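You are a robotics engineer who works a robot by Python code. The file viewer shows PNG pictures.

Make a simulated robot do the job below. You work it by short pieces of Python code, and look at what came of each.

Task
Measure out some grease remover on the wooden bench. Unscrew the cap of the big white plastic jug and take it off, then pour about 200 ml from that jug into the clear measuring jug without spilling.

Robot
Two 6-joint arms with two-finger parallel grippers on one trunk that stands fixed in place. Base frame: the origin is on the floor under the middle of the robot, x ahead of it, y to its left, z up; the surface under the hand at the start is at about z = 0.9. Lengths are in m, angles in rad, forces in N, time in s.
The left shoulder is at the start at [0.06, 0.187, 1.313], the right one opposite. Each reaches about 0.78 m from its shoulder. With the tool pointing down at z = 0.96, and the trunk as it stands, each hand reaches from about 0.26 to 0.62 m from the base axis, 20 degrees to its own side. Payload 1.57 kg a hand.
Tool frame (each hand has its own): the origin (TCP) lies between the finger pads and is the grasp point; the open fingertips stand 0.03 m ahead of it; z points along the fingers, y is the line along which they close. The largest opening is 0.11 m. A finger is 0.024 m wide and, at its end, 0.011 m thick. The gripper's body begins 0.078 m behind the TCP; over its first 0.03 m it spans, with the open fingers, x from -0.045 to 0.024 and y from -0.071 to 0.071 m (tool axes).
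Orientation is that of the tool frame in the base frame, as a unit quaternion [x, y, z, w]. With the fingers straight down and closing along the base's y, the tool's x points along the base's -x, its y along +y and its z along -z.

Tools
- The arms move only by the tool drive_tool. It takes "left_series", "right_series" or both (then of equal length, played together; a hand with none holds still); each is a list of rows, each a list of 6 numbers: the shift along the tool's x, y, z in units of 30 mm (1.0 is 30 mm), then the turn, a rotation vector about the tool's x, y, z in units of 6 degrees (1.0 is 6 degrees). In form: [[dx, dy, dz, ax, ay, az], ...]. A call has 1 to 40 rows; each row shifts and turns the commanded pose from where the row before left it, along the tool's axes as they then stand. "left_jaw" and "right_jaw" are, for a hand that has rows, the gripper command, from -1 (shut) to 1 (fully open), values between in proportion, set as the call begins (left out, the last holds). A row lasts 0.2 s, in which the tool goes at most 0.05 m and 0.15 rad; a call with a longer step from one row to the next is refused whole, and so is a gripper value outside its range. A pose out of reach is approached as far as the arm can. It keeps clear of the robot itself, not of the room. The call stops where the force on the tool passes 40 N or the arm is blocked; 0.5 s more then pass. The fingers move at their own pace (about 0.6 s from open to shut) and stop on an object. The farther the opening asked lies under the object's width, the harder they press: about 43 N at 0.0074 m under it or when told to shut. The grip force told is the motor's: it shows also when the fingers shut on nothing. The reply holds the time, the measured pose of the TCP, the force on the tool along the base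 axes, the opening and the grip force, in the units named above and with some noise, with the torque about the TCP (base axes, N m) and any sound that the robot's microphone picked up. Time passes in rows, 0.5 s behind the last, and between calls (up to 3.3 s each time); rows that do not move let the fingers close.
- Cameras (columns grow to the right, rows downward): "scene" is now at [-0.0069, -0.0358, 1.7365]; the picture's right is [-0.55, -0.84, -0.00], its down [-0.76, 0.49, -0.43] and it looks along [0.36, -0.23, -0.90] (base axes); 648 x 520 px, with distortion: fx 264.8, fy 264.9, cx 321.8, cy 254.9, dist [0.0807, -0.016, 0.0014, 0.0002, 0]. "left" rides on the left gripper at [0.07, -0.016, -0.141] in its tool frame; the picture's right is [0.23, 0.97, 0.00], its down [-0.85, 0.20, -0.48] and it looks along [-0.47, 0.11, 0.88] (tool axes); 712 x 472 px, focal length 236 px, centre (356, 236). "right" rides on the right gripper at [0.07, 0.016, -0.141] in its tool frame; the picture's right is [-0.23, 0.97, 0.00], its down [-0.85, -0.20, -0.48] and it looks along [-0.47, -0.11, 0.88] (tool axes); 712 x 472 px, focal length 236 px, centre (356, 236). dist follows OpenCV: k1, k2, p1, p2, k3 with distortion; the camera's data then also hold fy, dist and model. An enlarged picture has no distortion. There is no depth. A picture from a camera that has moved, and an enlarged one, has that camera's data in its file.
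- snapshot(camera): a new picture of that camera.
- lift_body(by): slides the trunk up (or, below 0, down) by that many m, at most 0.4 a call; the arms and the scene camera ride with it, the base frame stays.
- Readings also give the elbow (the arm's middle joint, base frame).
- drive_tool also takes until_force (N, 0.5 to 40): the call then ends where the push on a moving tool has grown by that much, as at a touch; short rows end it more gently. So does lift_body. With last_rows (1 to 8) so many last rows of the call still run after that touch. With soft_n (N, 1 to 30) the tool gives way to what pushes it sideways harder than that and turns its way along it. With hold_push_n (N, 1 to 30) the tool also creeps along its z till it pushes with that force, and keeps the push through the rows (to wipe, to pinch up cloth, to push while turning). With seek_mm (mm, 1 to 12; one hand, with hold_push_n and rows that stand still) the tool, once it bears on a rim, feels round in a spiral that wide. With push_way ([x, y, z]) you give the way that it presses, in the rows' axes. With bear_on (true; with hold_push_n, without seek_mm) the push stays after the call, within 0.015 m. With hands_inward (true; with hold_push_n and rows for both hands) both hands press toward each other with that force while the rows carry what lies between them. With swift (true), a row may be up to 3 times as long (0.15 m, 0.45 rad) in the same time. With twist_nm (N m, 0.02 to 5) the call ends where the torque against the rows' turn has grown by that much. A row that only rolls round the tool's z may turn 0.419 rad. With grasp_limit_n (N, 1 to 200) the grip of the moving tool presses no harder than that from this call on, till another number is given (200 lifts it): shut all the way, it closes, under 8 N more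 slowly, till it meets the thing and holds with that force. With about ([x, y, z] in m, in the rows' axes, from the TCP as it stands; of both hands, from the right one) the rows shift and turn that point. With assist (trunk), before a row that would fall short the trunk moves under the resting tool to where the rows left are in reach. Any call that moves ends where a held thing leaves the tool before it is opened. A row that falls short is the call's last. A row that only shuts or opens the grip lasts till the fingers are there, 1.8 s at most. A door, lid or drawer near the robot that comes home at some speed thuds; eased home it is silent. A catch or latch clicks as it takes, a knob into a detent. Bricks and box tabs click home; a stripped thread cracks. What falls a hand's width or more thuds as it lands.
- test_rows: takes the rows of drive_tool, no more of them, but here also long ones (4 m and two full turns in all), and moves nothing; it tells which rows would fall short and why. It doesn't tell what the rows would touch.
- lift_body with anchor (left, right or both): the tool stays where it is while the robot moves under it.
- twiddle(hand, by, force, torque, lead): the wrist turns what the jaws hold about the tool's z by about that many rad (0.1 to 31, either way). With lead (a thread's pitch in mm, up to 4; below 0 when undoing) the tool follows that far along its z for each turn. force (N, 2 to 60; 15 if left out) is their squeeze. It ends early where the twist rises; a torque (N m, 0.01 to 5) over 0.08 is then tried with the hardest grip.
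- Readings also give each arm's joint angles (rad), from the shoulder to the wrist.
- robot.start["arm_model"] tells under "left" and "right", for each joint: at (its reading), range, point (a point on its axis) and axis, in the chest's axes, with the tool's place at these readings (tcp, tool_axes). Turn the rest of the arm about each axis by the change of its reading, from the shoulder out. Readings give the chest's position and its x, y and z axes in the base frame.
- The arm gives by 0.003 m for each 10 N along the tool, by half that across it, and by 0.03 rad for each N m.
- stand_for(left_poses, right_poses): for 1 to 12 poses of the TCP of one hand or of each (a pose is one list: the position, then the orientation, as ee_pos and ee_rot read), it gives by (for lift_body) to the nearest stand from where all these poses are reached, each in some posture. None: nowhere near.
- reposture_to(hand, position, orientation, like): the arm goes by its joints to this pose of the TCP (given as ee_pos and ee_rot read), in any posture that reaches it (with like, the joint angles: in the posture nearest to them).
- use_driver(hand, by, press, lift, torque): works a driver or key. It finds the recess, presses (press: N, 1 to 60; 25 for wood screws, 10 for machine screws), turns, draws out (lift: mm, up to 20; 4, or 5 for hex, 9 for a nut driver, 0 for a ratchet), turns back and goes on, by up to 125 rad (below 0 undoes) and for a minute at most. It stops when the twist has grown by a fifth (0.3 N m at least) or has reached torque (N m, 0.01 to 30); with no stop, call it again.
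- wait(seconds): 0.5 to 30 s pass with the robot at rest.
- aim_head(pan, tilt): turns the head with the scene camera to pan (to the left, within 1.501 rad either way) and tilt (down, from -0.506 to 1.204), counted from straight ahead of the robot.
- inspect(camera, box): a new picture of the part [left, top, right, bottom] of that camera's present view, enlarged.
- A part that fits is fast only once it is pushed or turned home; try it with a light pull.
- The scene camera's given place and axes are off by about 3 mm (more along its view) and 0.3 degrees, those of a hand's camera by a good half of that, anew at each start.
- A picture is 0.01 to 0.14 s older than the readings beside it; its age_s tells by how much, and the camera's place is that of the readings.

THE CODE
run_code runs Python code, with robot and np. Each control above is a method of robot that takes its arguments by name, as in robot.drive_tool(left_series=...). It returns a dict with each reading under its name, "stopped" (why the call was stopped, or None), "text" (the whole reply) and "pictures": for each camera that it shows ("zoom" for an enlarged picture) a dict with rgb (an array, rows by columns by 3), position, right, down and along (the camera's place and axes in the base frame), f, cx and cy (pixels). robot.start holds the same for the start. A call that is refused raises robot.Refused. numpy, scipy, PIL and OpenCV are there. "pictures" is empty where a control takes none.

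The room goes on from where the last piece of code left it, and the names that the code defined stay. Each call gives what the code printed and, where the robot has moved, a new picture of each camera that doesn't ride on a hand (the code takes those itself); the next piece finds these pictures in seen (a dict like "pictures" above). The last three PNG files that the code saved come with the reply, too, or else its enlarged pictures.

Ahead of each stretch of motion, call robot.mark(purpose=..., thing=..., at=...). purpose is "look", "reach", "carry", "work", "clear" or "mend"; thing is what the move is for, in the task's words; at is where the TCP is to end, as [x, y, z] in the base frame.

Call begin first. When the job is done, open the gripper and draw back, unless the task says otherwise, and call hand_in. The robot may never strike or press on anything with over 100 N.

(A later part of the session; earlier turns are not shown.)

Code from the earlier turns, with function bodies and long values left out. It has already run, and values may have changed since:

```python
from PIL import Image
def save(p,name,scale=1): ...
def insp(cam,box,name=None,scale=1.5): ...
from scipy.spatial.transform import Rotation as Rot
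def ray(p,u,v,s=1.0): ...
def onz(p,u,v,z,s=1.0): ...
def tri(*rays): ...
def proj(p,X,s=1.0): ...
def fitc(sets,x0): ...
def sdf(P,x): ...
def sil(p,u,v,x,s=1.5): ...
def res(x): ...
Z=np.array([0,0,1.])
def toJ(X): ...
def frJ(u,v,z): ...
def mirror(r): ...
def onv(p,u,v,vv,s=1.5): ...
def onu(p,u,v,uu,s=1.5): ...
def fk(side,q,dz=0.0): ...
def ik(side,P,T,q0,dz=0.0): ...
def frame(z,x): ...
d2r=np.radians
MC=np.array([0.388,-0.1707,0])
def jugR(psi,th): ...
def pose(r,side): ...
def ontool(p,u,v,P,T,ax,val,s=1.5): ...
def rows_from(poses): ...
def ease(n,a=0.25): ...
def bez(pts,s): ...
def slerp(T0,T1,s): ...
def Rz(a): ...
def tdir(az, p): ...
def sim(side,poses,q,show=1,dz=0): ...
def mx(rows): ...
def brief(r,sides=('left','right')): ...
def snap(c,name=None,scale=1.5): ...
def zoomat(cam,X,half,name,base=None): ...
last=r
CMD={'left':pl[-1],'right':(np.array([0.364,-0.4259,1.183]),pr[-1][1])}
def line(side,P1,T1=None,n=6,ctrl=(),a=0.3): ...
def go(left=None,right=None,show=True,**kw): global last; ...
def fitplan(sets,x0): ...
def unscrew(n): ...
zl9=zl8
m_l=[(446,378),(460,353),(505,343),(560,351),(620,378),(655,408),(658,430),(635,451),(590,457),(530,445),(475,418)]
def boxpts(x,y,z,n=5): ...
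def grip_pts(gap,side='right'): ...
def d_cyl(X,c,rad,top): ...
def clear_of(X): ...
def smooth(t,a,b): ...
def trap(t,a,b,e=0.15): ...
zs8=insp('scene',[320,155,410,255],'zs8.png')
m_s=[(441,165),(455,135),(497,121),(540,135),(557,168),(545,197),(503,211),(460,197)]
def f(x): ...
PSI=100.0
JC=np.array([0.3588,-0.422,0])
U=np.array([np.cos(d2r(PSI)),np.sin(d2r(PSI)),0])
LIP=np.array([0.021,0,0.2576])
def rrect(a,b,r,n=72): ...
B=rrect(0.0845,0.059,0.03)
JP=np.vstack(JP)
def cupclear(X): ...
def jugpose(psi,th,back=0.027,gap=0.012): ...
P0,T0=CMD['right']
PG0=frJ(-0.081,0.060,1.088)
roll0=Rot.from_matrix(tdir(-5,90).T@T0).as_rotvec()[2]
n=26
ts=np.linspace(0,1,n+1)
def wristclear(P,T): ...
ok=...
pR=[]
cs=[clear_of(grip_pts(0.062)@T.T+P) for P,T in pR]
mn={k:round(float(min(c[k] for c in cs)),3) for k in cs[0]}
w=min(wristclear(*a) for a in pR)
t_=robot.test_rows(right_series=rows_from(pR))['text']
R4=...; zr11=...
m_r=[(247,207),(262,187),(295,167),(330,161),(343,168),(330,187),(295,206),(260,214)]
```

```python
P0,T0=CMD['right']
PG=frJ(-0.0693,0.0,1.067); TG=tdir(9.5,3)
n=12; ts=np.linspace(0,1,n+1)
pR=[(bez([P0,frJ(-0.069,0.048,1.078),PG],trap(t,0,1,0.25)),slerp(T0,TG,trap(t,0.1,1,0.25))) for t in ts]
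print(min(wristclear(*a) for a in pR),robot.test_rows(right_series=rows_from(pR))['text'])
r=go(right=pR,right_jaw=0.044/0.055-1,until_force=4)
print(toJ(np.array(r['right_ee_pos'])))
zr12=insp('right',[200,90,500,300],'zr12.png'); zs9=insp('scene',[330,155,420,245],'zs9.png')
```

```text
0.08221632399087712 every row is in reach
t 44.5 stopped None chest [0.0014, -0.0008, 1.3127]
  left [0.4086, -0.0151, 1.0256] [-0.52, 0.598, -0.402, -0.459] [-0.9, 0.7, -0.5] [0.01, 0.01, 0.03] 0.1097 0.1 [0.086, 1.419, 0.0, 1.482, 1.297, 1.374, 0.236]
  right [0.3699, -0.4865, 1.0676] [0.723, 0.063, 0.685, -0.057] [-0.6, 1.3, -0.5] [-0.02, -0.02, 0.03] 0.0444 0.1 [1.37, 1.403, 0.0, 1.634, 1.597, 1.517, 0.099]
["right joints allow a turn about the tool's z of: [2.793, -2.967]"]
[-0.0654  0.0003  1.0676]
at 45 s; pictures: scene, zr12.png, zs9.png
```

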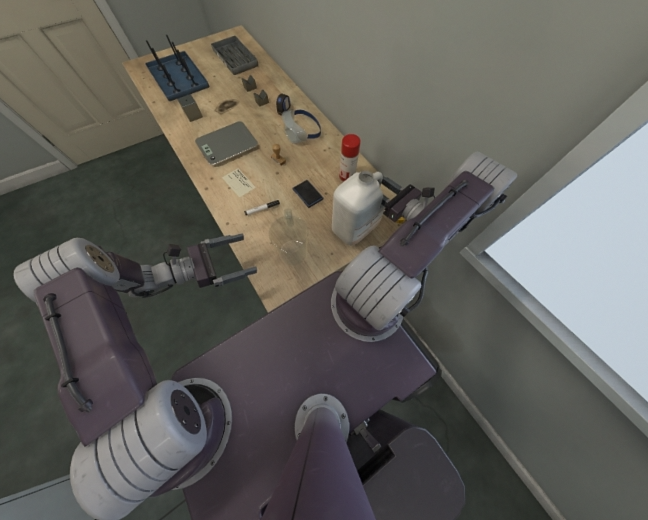

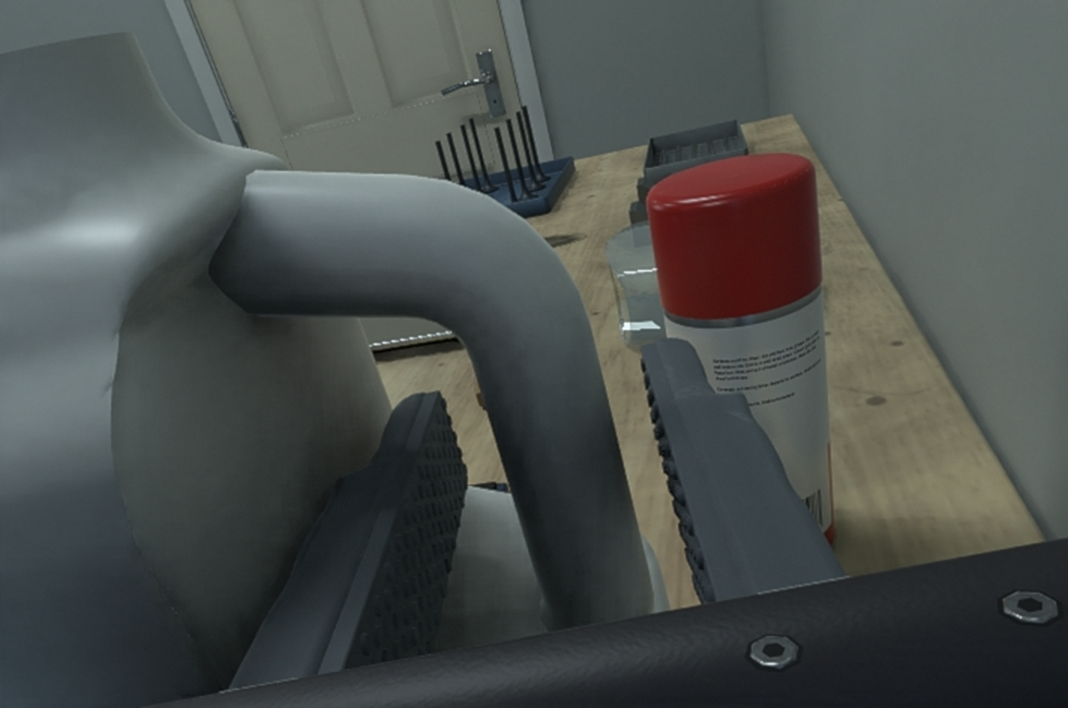

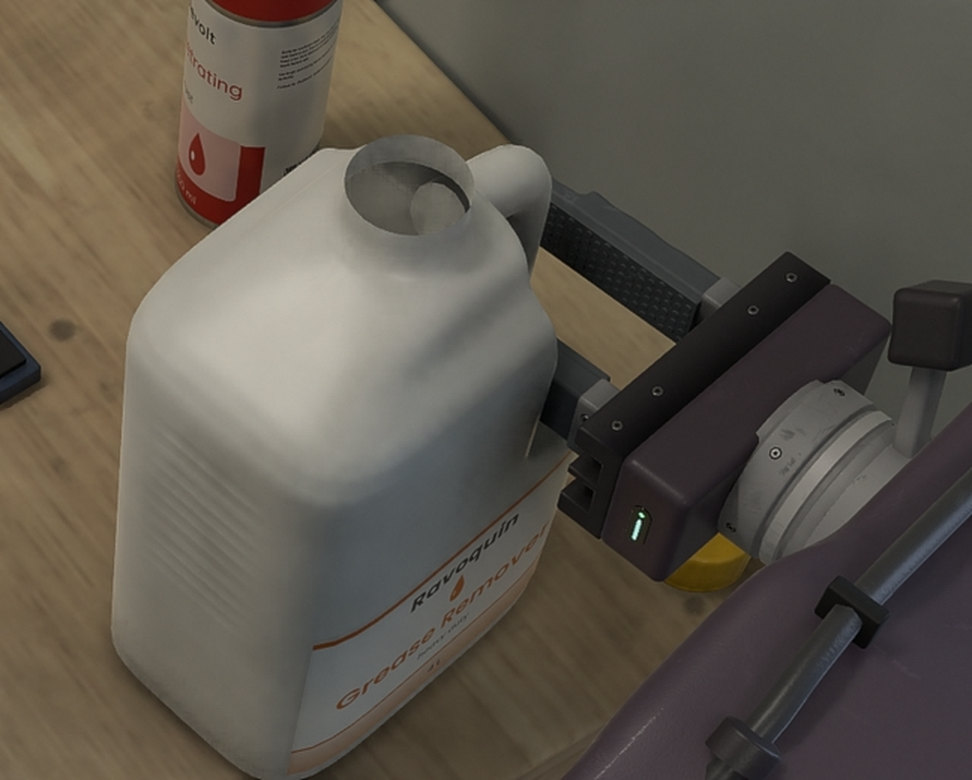

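```python
print([onv(zr12,*q,0) for q in [(500,450),(618,440)]])
p=line('right',PG-0.002*U,n=1); p+=[p[-1]]*3
r=go(right=p,right_jaw=-1,grasp_limit_n=200)
print(toJ(np.array(r['right_ee_pos']))); rg=r
zr13=insp('right',[200,90,500,300],'zr13.png'); R5=snap('right','r5.png')
```

```text
[array([-0.0554, -0.    ,  1.074 ]), array([-0.0785,  0.    ,  1.0708])]
t 45.4 stopped None chest [0.0015, -0.0022, 1.3128]
  left [0.4087, -0.0152, 1.0256] [-0.519, 0.598, -0.402, -0.46] [0.3, 0.7, -0.3] [-0.01, 0.0, 0.06] 0.1097 0.0 [0.086, 1.417, 0.0, 1.482, 1.297, 1.374, 0.234]
  right [0.3695, -0.4899, 1.0678] [0.723, 0.061, 0.686, -0.057] [-0.1, 0.8, 0.6] [0.02, -0.12, -0.03] 0.0241 43.2 [1.372, 1.405, 0.0, 1.623, 1.595, 1.517, 0.11]
["right joints allow a turn about the tool's z of: [2.793, -2.967]"]
[-0.0687  0.0013  1.0678]
at 45 s; pictures: scene, zr13.png, r5.png
```

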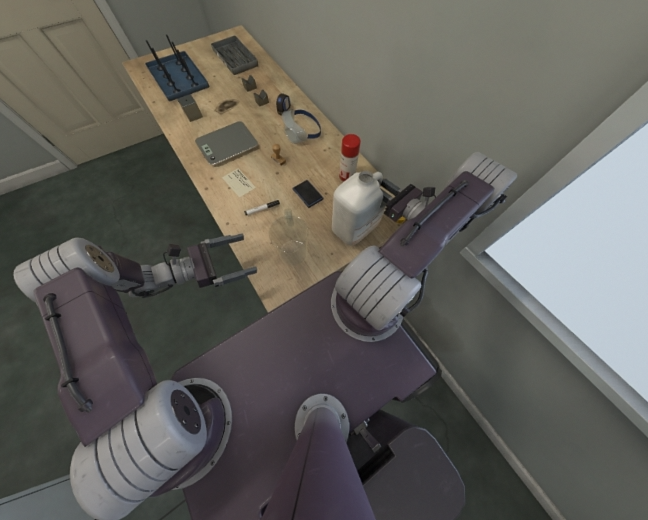

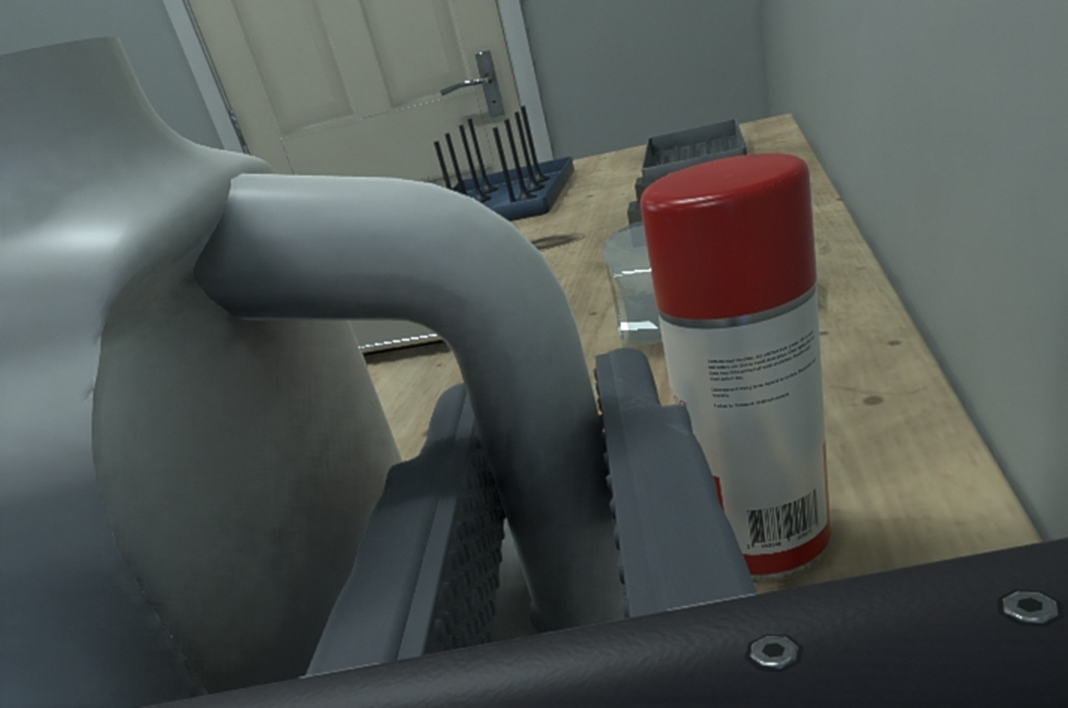

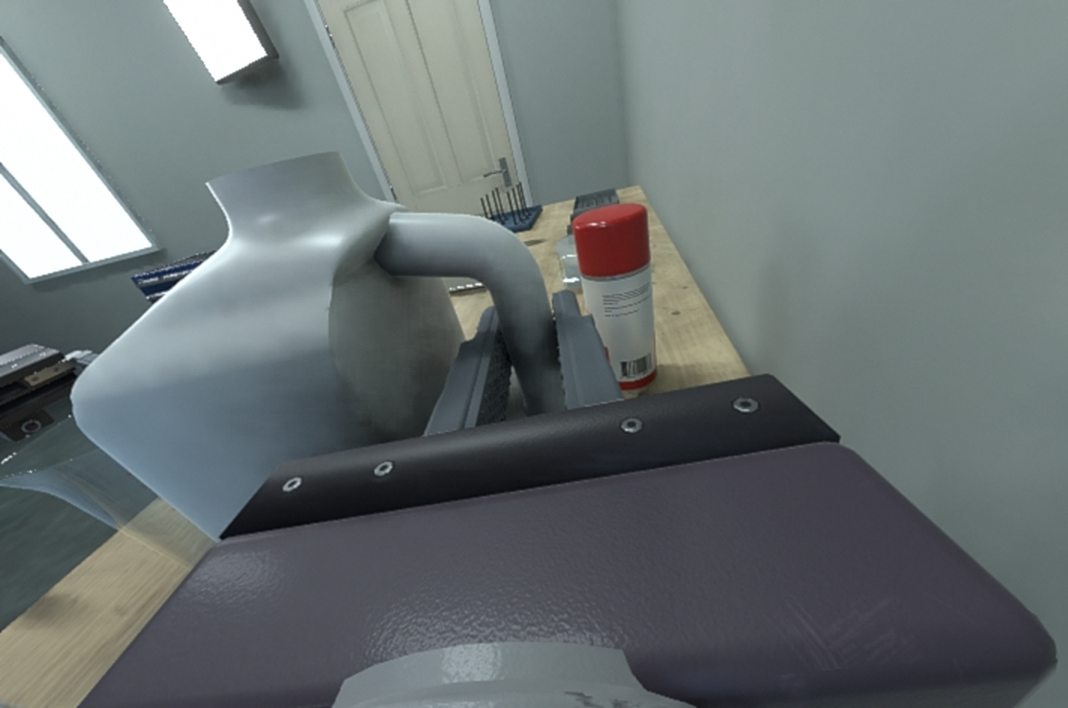

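```python
GRASP=CMD['right']; P0,T0=GRASP
robot.mark(purpose='carry',thing='big white plastic jug (to the measuring jug)',at=[0.42,-0.25,1.24])
p=line('right',P0+0.045*Z,n=8,a=0.45); p+=[p[-1]]*6
r=go(right=p); rlift=r
R6=snap('right','r6.png'); zl11=insp('left',[260,0,480,200],'zl11.png')
```

```text
t 48.8 stopped None chest [0.0027, -0.0022, 1.3121]
  left [0.4088, -0.0156, 1.0255] [-0.519, 0.599, -0.401, -0.459] [-0.2, -0.2, -0.8] [0.01, 0.01, 0.0] 0.1097 0.0 [0.087, 1.417, 0.0, 1.484, 1.297, 1.374, 0.234]
  right [0.3699, -0.4893, 1.1123] [0.723, 0.062, 0.686, -0.055] [-0.2, -0.5, -9.1] [-0.64, -0.08, 0.02] 0.0241 43.5 [1.374, 1.25, 0.0, 1.761, 1.593, 1.517, 0.12]
["right joints allow a turn about the tool's z of: [2.793, -3.142]"]
at 49 s; pictures: scene, r6.png, zl11.png
```

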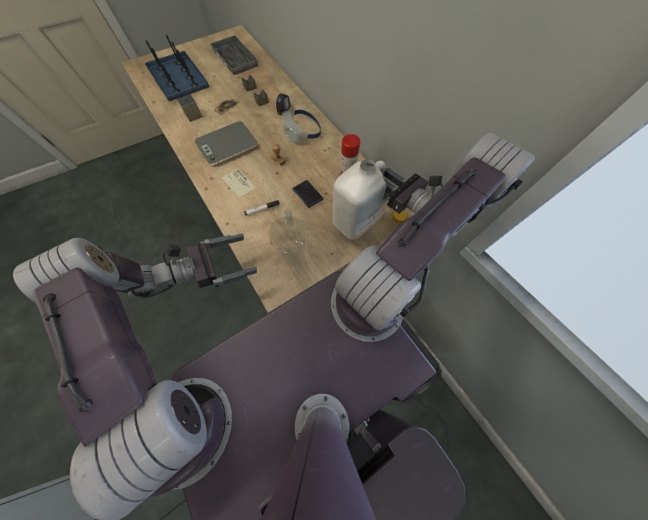

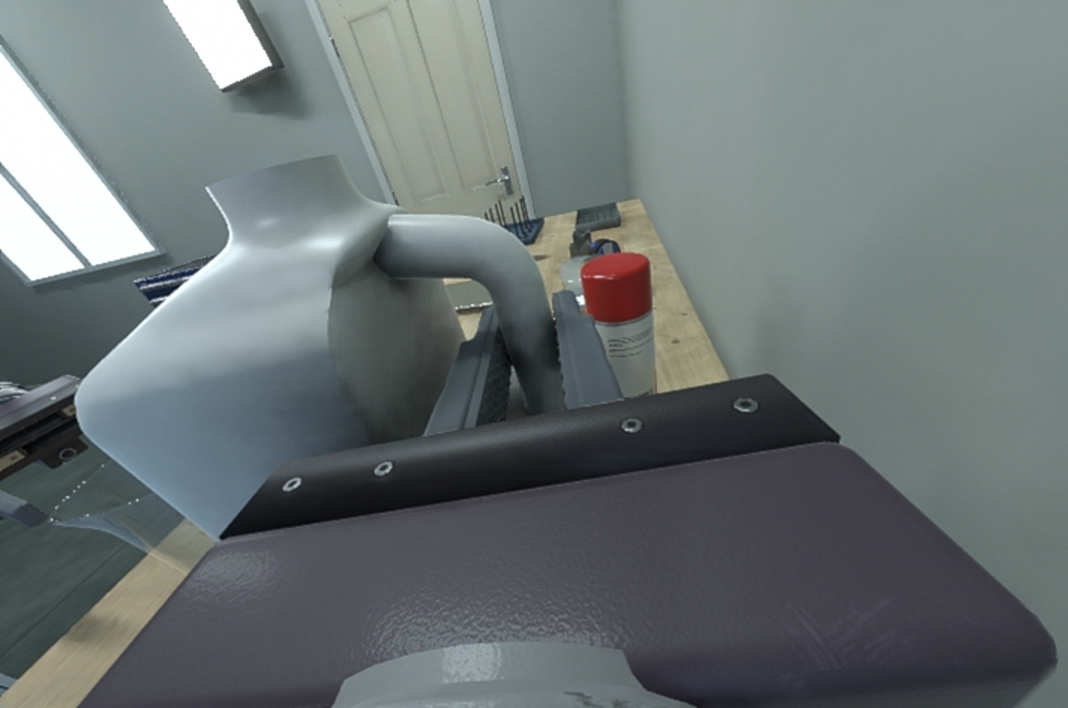

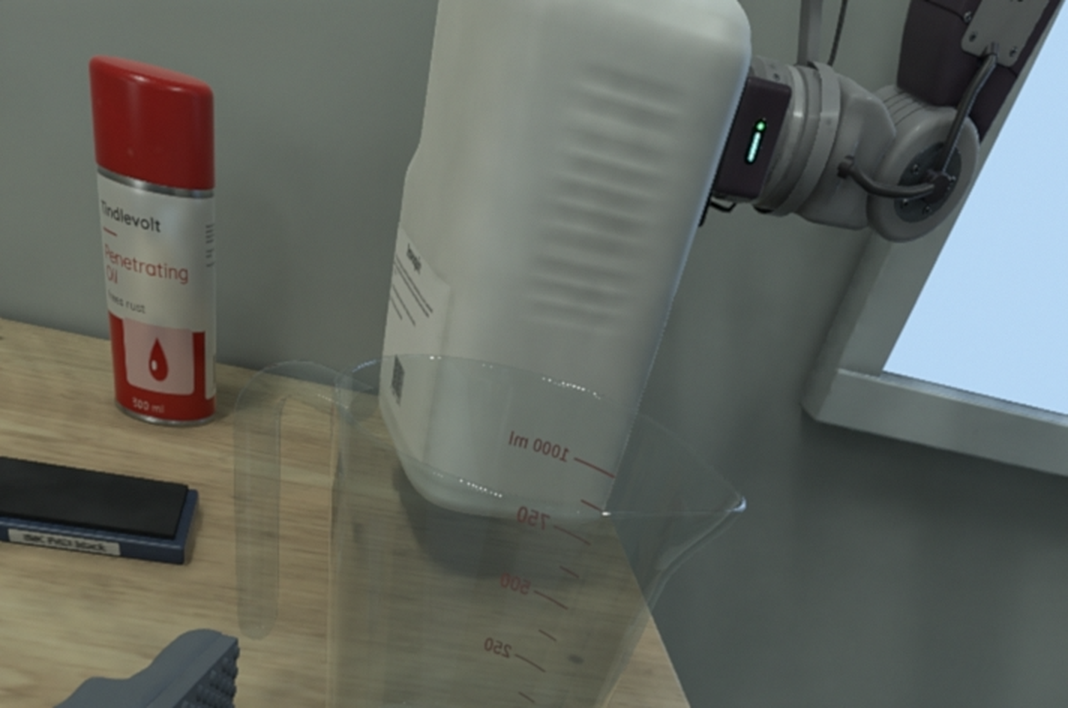

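```python
Pg,Tg=pose(rg,'right'); RJ0=jugR(d2r(PSI),d2r(0.4))
Tj=RJ0.T@Tg; G=jugR(d2r(PSI),0).T@(Pg-(JC+0.9*Z)); print(G); print(Tj)
def jug_from(r):
    P,T=pose(r,'right'); RJ=T@Tj.T; return P+RJ@(LIP-G),RJ
from PIL import ImageDraw
def overlay(p,r,name,s=1.5):
    lip,RJ=jug_from(r); im=Image.fromarray(p['rgb'].astype(np.uint8)); im=im.resize((int(im.width*s),int(im.height*s)),Image.LANCZOS); d=ImageDraw.Draw(im)
    a=np.linspace(0,2*np.pi,36,endpoint=False); c=np.c_[np.cos(a),np.sin(a),0*a]
    for X,col in (((c*0.021+[0,0,0.2576]-LIP)@RJ.T+lip,'red'),((np.c_[B,np.full(72,0.204)]-LIP)@RJ.T+lip,'orange'),((np.c_[B,np.full(72,0.008)]-LIP)@RJ.T+lip,'orange'),(c*0.0592+MC+1.046*Z,'lime')):
        for u,v in proj(p,X,s): d.ellipse([u-1,v-1,u+1,v+1],fill=col)
    im.save(name)
overlay(R6,rlift,'o1.png')
# volume model
g=np.stack(np.meshgrid(np.arange(-0.084,0.085,0.002),np.arange(-0.058,0.059,0.002),np.arange(0.002,0.2576,0.002),indexing='ij'),-1).reshape(-1,3)
s_=np.clip((g[:,2]-0.205)/0.043,0,1); aa=0.083+(0.02-0.083)*s_; bb=0.0575+(0.02-0.0575)*s_; rr2=0.031+(0.02-0.031)*s_
uu=np.abs(g[:,0])-(aa-rr2); vv=np.abs(g[:,1])-(bb-rr2)
ins=(np.hypot(np.maximum(uu,0),np.maximum(vv,0))+np.minimum(np.maximum(uu,vv),0)<rr2)&~((g[:,0]<-0.023)&(g[:,2]>0.135)); VOX=g[ins]; print('vol',len(VOX)*0.008)
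def capac(th): return ((VOX-LIP)@jugR(0,d2r(th))[2]<0).sum()*0.008
print({th:round(capac(th)) for th in (60,80,90,95,98,100,102,104,106,108,110,114)})
PP=114
tab={th:jugpose(PP,th)[0][2] for th in range(55,121,5)}; print(tab)
```

```text
[-0.0687  0.0013  0.1678]
[[-0.0061 -1.     -0.0071]
 [-0.0526  0.0074 -0.9986]
 [ 0.9986 -0.0057 -0.0526]]
vol 3517.288
{60: 3318, 80: 2125, 90: 1472, 95: 1148, 98: 951, 100: 819, 102: 687, 104: 563, 106: 459, 108: 380, 110: 317, 114: 221}
{55: np.float64(1.1680000000000001), 60: np.float64(1.1580000000000001), 65: np.float64(1.1480000000000001), 70: np.float64(1.1400000000000001), 75: np.float64(1.1360000000000001), 80: np.float64(1.1300000000000001), 85: np.float64(1.124), 90: np.float64(1.118), 95: np.float64(1.112), 100: np.float64(1.104), 105: np.float64(1.092), 110: np.float64(1.084), 115: np.float64(1.078), 120: np.float64(1.072)}
at 49 s; pictures: o1.png
```

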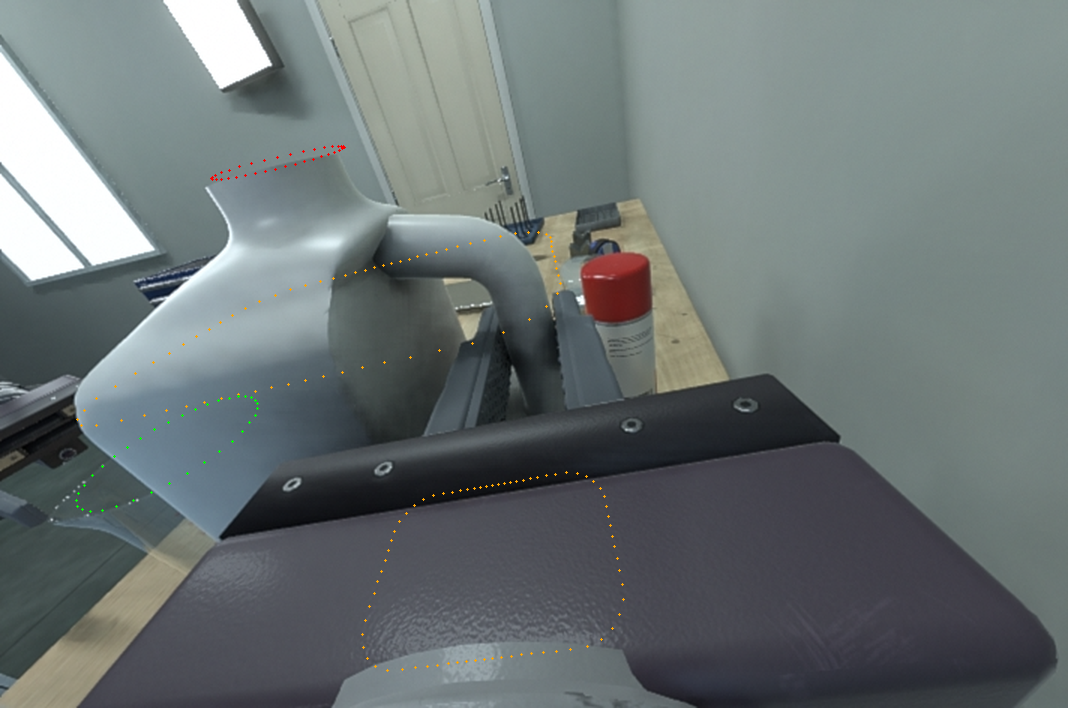

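```python
G=G+[0,0,0.002]
UP=np.array([np.cos(d2r(PP)),np.sin(d2r(PP)),0])
def lipz(th): return float(np.interp(th,list(tab),list(tab.values())))
def tool_for(lip,RJ): return lip+RJ@(G-LIP),RJ@Tj
OFF=np.zeros(3)
def pourpose(th): return tool_for(MC-0.027*UP+lipz(th)*Z+OFF,jugR(d2r(PP),d2r(th)))
def jugpts(P,T): RJ=T@Tj.T; return (JP-G)@RJ.T+P
P0,T0=CMD['right']; P1,T1=pourpose(65); print(P1)
n=26; ts=np.linspace(0,1,n+1)
pR=[(bez([P0,P0+[0,0.01,0.07],P1+[0,-0.08,0.01],P1],smooth(t,0,1)),slerp(T0,T1,smooth(t,0.05,1))) for t in ts]
print('cup',np.round([cupclear(jugpts(*a)) for a in pR],3)); print('floor',np.round([jugpts(*a)[:,2].min() for a in pR],3)); print('can',min(d_cyl(jugpts(*a),[0.563,-0.529],0.034,1.075).min() for a in pR+[pourpose(t) for t in (80,100)]))
ext=[pourpose(t) for t in range(70,116,5)]
sim('right',pR+ext,last['right_joint angles'],4)
t_=robot.test_rows(right_series=rows_from(pR+ext))['text']; print(mx(rows_from(pR)),t_)
```

```text
[ 0.4456 -0.3032  1.1922]
cup [0.105 0.104 0.104 0.104 0.104 0.104 0.104 0.103 0.101 0.098 0.095 0.09  0.085 0.079 0.072 0.065 0.058 0.052 0.045 0.039 0.033 0.027 0.022 0.018 0.015 0.013
 0.012]
floor [0.941 0.942 0.944 0.947 0.948 0.95  0.951 0.953 0.954 0.954 0.955 0.956 0.956 0.957 0.959 0.96  0.962 0.964 0.966 0.969 0.972 0.974 0.976 0.979 0.98  0.981
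 0.982]
can 0.03329381629518849
0 [ 0.3712 -0.4922  1.112 ] [1.37 1.26 1.74 1.6  1.51 0.14] 0.0 wrist [ 0.132 -0.532  1.125]
4 [ 0.372  -0.4892  1.1248] [1.36 1.22 1.77 1.6  1.52 0.11] 0.0 wrist [ 0.133 -0.531  1.136]
8 [ 0.3809 -0.4731  1.152 ] [ 1.33  1.14  1.86  1.61  1.54 -0.06] 0.0 wrist [ 0.143 -0.521  1.159]
12 [ 0.402  -0.436   1.1774] [ 1.24  1.05  1.99  1.66  1.55 -0.35] 0.0 wrist [ 0.166 -0.494  1.18 ]
16 [ 0.4267 -0.3847  1.1915] [ 1.11  0.99  2.12  1.74  1.56 -0.69] 0.0 wrist [ 0.194 -0.455  1.192]
20 [ 0.4419 -0.3364  1.1946] [ 0.99  0.96  2.23  1.82  1.58 -1.01] 0.0 wrist [ 0.213 -0.417  1.196]
24 [ 0.4456 -0.3073  1.1927] [ 0.92  0.96  2.29  1.86  1.59 -1.21] 0.0 wrist [ 0.219 -0.394  1.196]
28 [ 0.4418 -0.2946  1.1999] [ 0.9   0.94  2.35  1.88  1.61 -1.44] 0.0 wrist [ 0.215 -0.382  1.202]
32 [ 0.4302 -0.2686  1.209 ] [ 0.87  0.93  2.46  1.9   1.66 -1.88] 0.0 wrist [ 0.203 -0.356  1.206]
36 [ 0.4148 -0.2339  1.1964] [ 0.81  1.03  2.55  1.91  1.76 -2.41] 0.0 wrist [ 0.189 -0.323  1.189]
(np.float64(0.014878866786194732), np.float64(0.06992949717646002)) every row is in reach
at 49 s; pictures: scene
```

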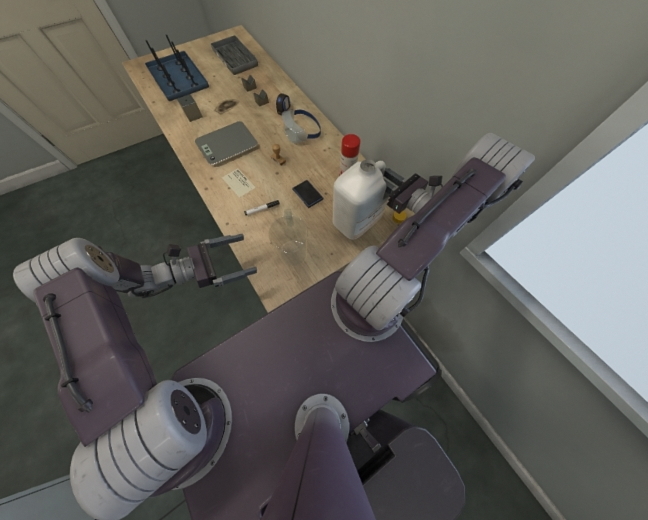

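```python
P1=P1+0.004*Z
pR=[(bez([P0,P0+[-0.005,0.015,0.07],P1+[-0.01,-0.07,0.01],P1],smooth(t,0,1)),slerp(T0,T1,smooth(t,0.05,1))) for t in ts]
robot.mark(purpose='carry',thing='big white plastic jug (to the measuring jug)',at=P1.tolist())
r=go(right=pR+[pR[-1]]*4)
def state(r):
    lip,RJ=jug_from(r); return lip,np.degrees(np.arccos(RJ[2,2]))
print(state(r))
R7=snap('right'); overlay(R7,r,'o1.png'); zl12=insp('left',[200,0,540,250]); overlay(zl12,r,'o2.png'); zs10=insp('scene',[255,135,405,275]); overlay(zs10,r,'o3.png')
```

```text
t 54.9 stopped None chest [0.0036, -0.0016, 1.3133]
  left [0.4089, -0.0155, 1.0254] [-0.52, 0.598, -0.402, -0.459] [0.5, 0.8, 0.6] [0.03, 0.01, 0.02] 0.1097 0.1 [0.086, 1.415, 0.0, 1.487, 1.299, 1.374, 0.23]
  right [0.4427, -0.2994, 1.1966] [0.52, 0.487, 0.652, 0.26] [0.0, 0.2, -9.2] [0.33, 0.2, 0.02] 0.0241 43.2 [0.913, 0.939, 0.0, 2.328, 1.857, 1.593, -1.255]
["right joints allow a turn about the tool's z of: [4.189, -1.745]"]
(array([ 0.3956, -0.1919,  1.152 ]), np.float64(65.18179426113493))
at 55 s; pictures: scene, o1.png, o2.png, o3.png
```

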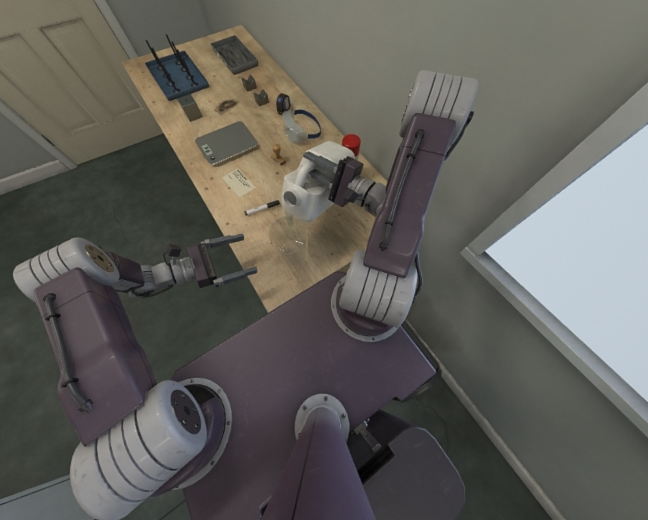

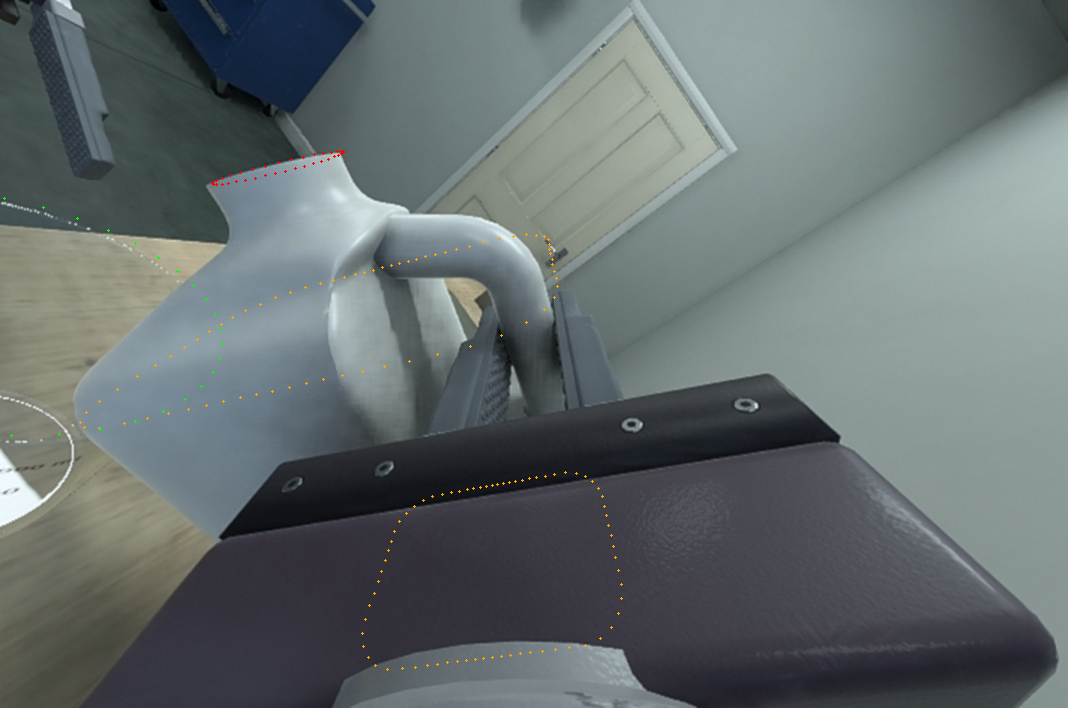

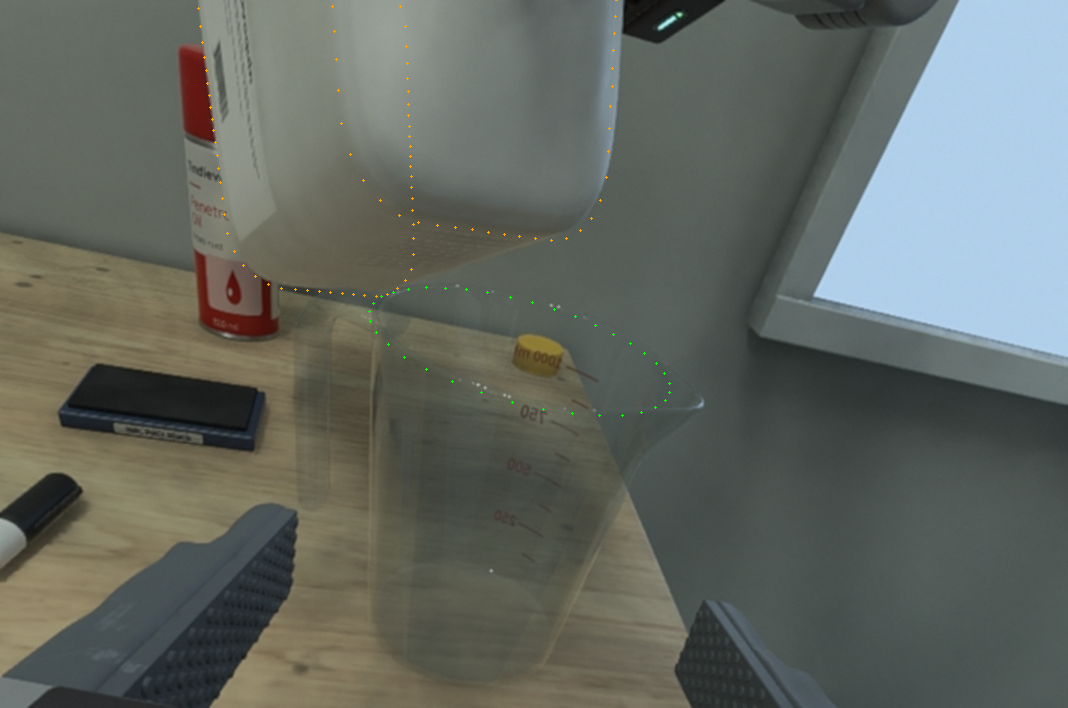

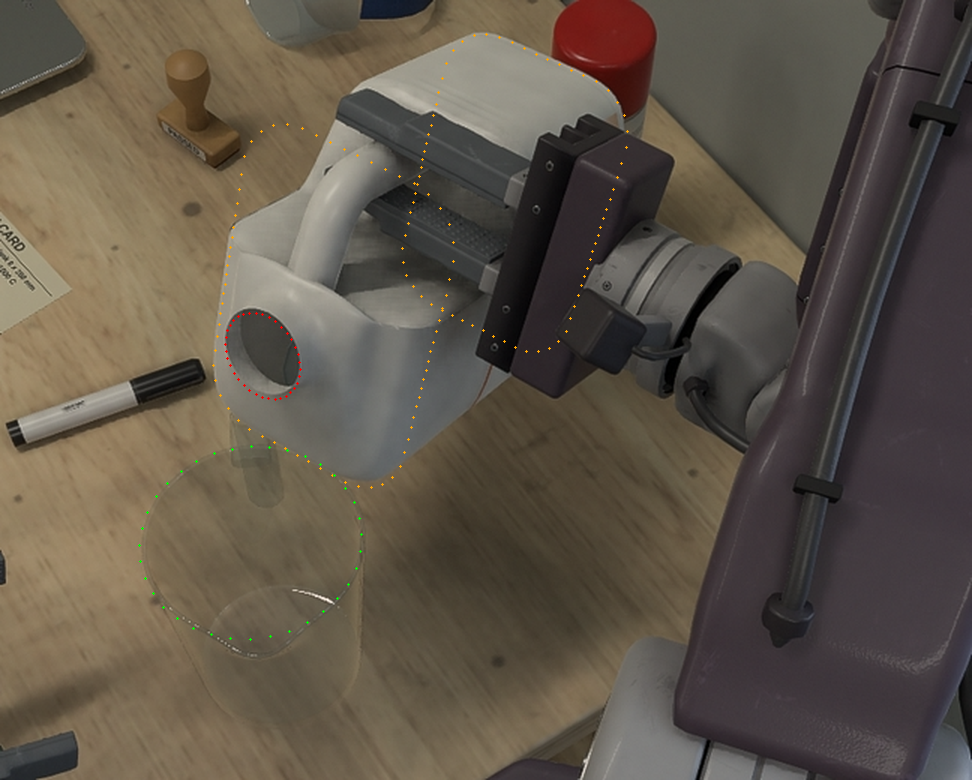

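```python
def model_tau(th,vol,mj=0.16):
    RJ=jugR(0,d2r(th)); h=VOX@RJ[2]; k=np.argsort(h)[:int(vol/0.008)]; c=VOX[k].mean(0)
    return 9.81*(vol/1000*((c-G)@RJ[0])+mj*((np.array([0,0,0.11])-G)@RJ[0]))
def tau(r): return float(np.array(r['right_ft_torque'])@np.cross(Z,UP))
print(tau(last),[(th,round(model_tau(th,775),3)) for th in (0,65,70,75,80,85,90,95,100)])
zs11=insp('scene',[276,186,306,212],'zs11.png')
E_l=insp('left',[280,70,450,245],'El.png'); E_s=insp('scene',[255,185,330,275],'Es.png')
```

```text
-0.3828173296372183 [(0, np.float64(0.63)), (65, np.float64(-0.414)), (70, np.float64(-0.467)), (75, np.float64(-0.502)), (80, np.float64(-0.53)), (85, np.float64(-0.551)), (90, np.float64(-0.577)), (95, np.float64(-0.566)), (100, np.float64(-0.558))]
at 55 s; pictures: zs11.png, El.png, Es.png
```

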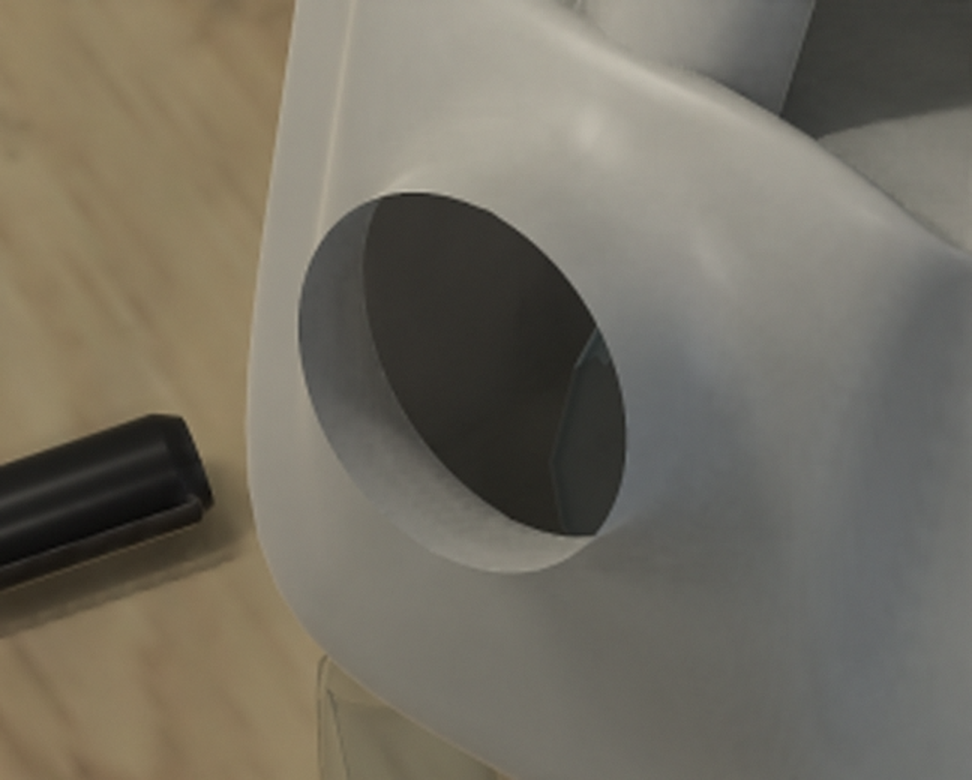

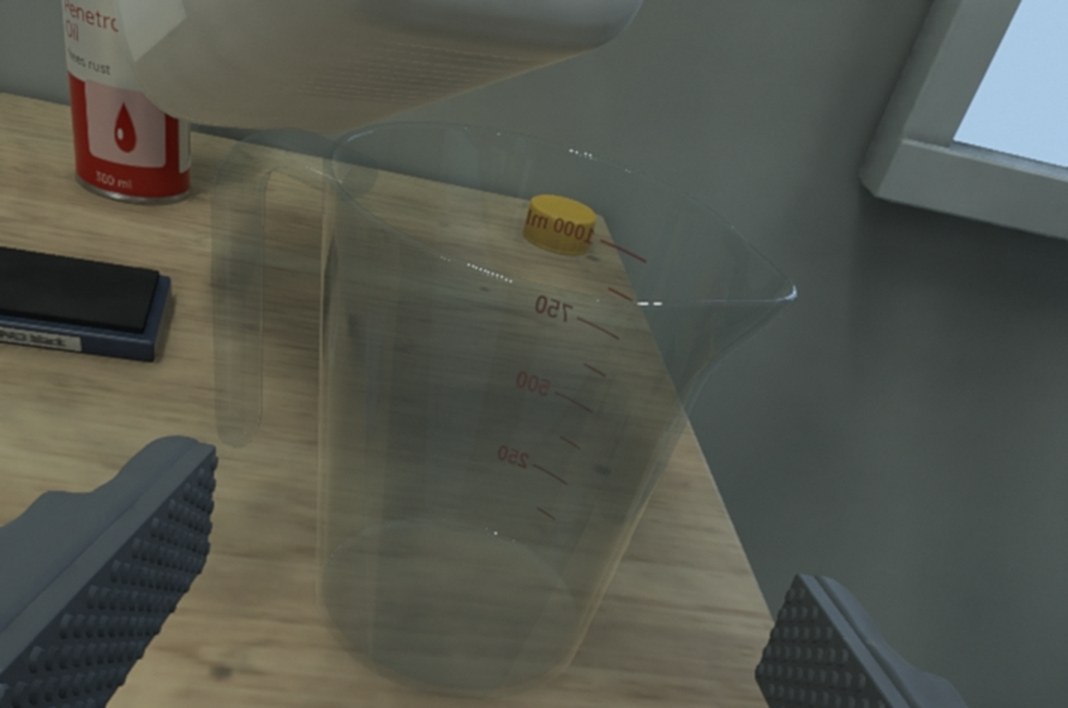

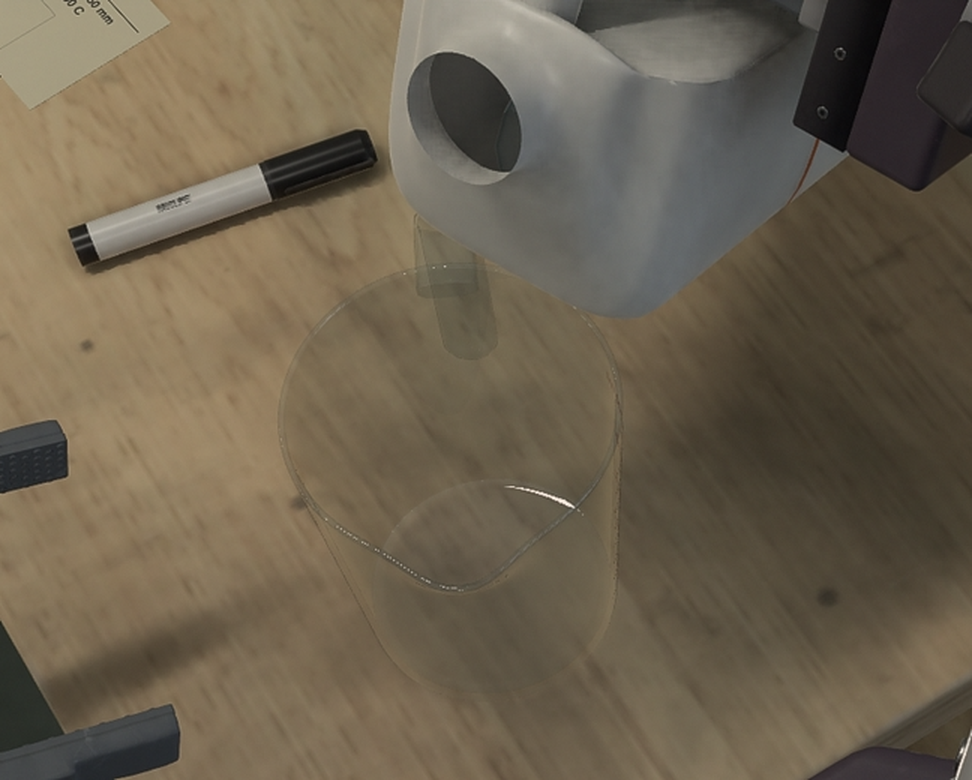

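```python
lip,RJ=jug_from(last)
def jray(p,u,v,r):
    lip,RJ=jug_from(r); o,d=ray(p,u,v,1.5); return RJ.T@(o-lip)+LIP,RJ.T@d
for q in [(560,528),(553,460),(575,365),(597,330)]:
    o,d=jray(zs11,*q,last)
    print(q,[ (o+d*(uu-o[0])/d[0]).round(4) for uu in (0.057,0.07,0.082)])
h=np.sort((VOX-LIP)@RJ[2])[int(775/0.008)]; print('level under lip',h)
for q in [(560,528),(553,460),(575,365),(597,330)]:
    X=onz(zs11,*q,lip[2]+h,1.5); print(RJ.T@(X-lip)+LIP)
```

```text
(560, 528) [array([ 0.057 , -0.0222,  0.1912]), array([ 0.07  , -0.0317,  0.1737]), array([ 0.082 , -0.0406,  0.1575])]
(553, 460) [array([ 0.057 , -0.031 ,  0.1799]), array([ 0.07  , -0.0408,  0.1621]), array([ 0.082 , -0.0499,  0.1456])]
(575, 365) [array([ 0.057 , -0.0411,  0.1605]), array([ 0.07  , -0.0513,  0.142 ]), array([ 0.082 , -0.0606,  0.125 ])]
(597, 330) [array([ 0.057 , -0.0438,  0.1517]), array([ 0.07 , -0.054,  0.133]), array([ 0.082 , -0.0635,  0.1157])]
level under lip -0.08920360537672646
[ 0.0765 -0.0365  0.165 ]
[ 0.0731 -0.0432  0.1577]
[ 0.0675 -0.0493  0.1456]
[ 0.065  -0.0501  0.1402]
at 55 s; pictures: none, as the robot has not moved
```

```python
TH=65.0
def tilt(th1,n,hold=0,a=0.4,**kw):
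    global TH
    P0,T0=CMD['right']; d0=P0-pourpose(TH)[0]
    p=[(P0,T0)]
    for s in ease(n,a)[1:]:
        P,T=pourpose(TH+(th1-TH)*s); p.append((P+d0*(1-s),T))
    r=go(right=p+[p[-1]]*hold,show=False,**kw); TH=th1
    lip,th=state(r); print('t',r['t'],'stop',r['stopped'],'lip',lip,'th %.2f'%th,'F',r['right_force'],'tau %.3f'%tau(r),[l for l in r['text'].split('\n') if not l.startswith(('left','right','t:','trunk','chest','head'))])
    return r
robot.mark(purpose='work',thing='pour grease remover from the big white plastic jug into the clear measuring jug',at=pourpose(104)[0].tolist())
r=tilt(92,20,hold=5)
zs11=insp('scene',[274,190,310,222],'zs11.png')
A_l=insp('left',[260,20,470,245],'El.png'); R8=snap('right'); overlay(R8,r,'o1.png')
```

```text
t 60.0 stop None lip [ 0.3966 -0.192   1.1164] th 92.02 F [-0.2, 0.6, -9.0] tau -0.532 []
at 60 s; pictures: scene, zs11.png, El.png, o1.png
```

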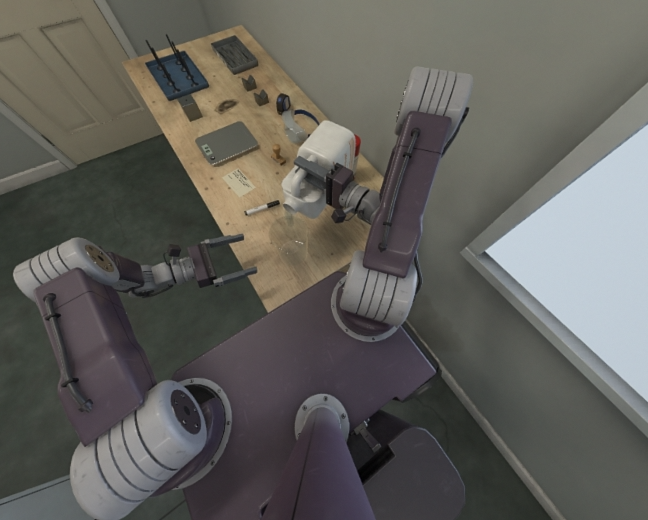

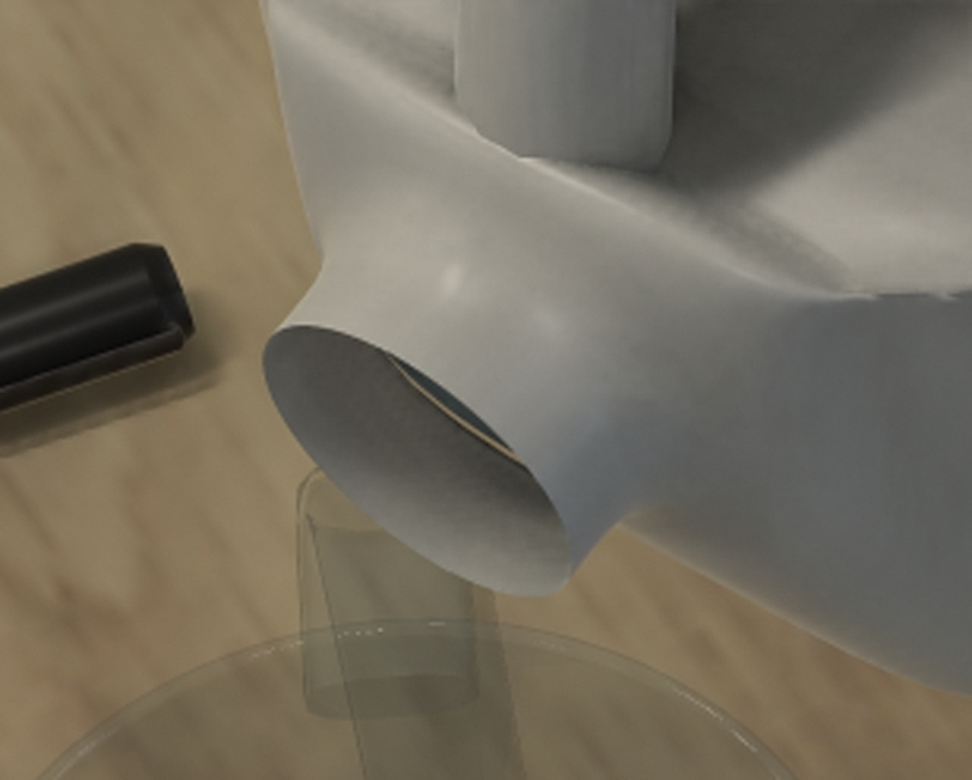

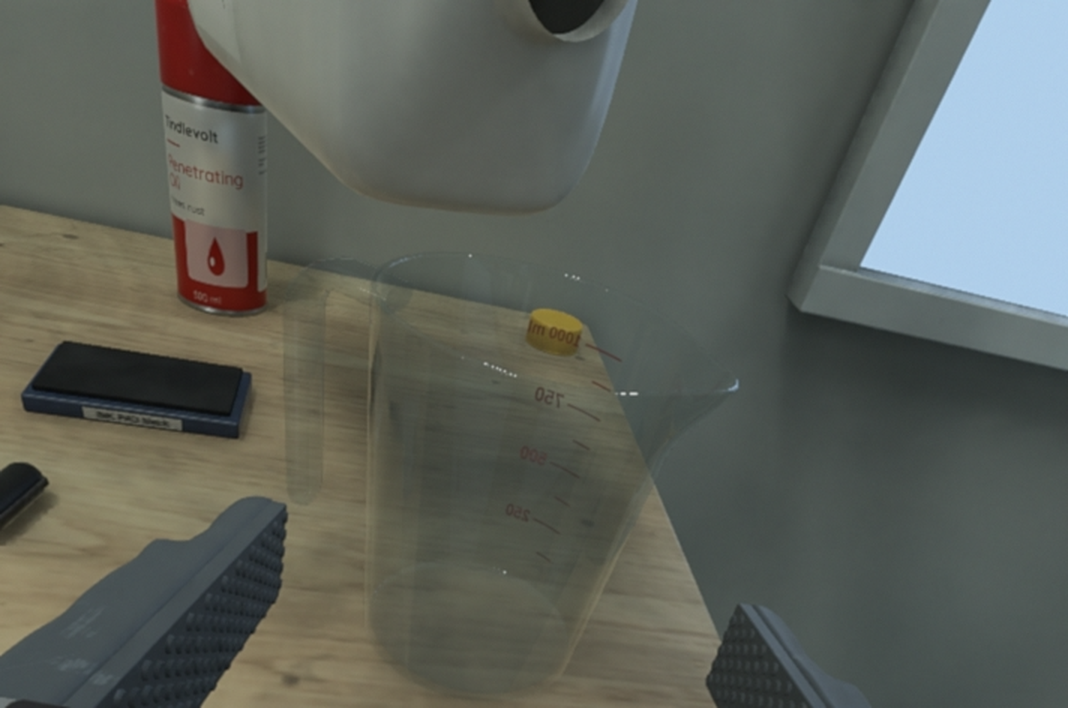

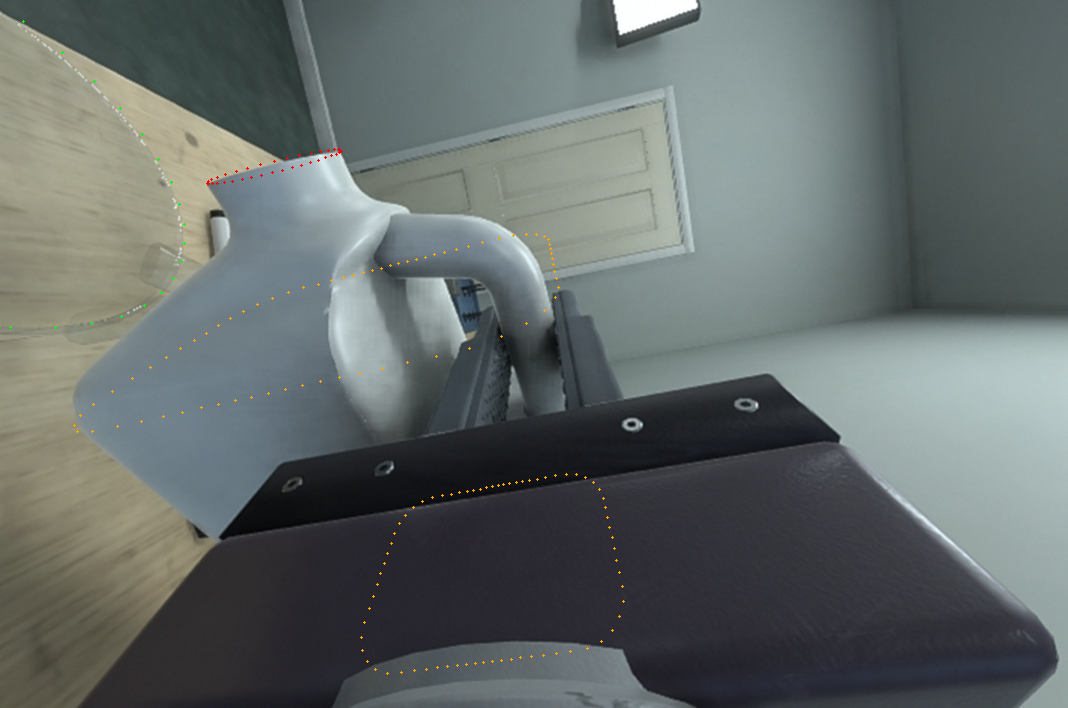

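```python
OFF=-0.002*UP-0.003*Z
r=tilt(99.5,12,hold=4)
zs11=insp('scene',[258,190,330,270],'zs11.png')
A_l=insp('left',[260,20,470,245],'El.png'); R8=insp('right',[0,0,300,250],'o1.png')
```

```text
t 63.3 stop None lip [ 0.397  -0.1945  1.1012] th 99.52 F [-1.0, 0.7, -9.4] tau -0.531 []
at 64 s; pictures: scene, zs11.png, El.png, o1.png
```

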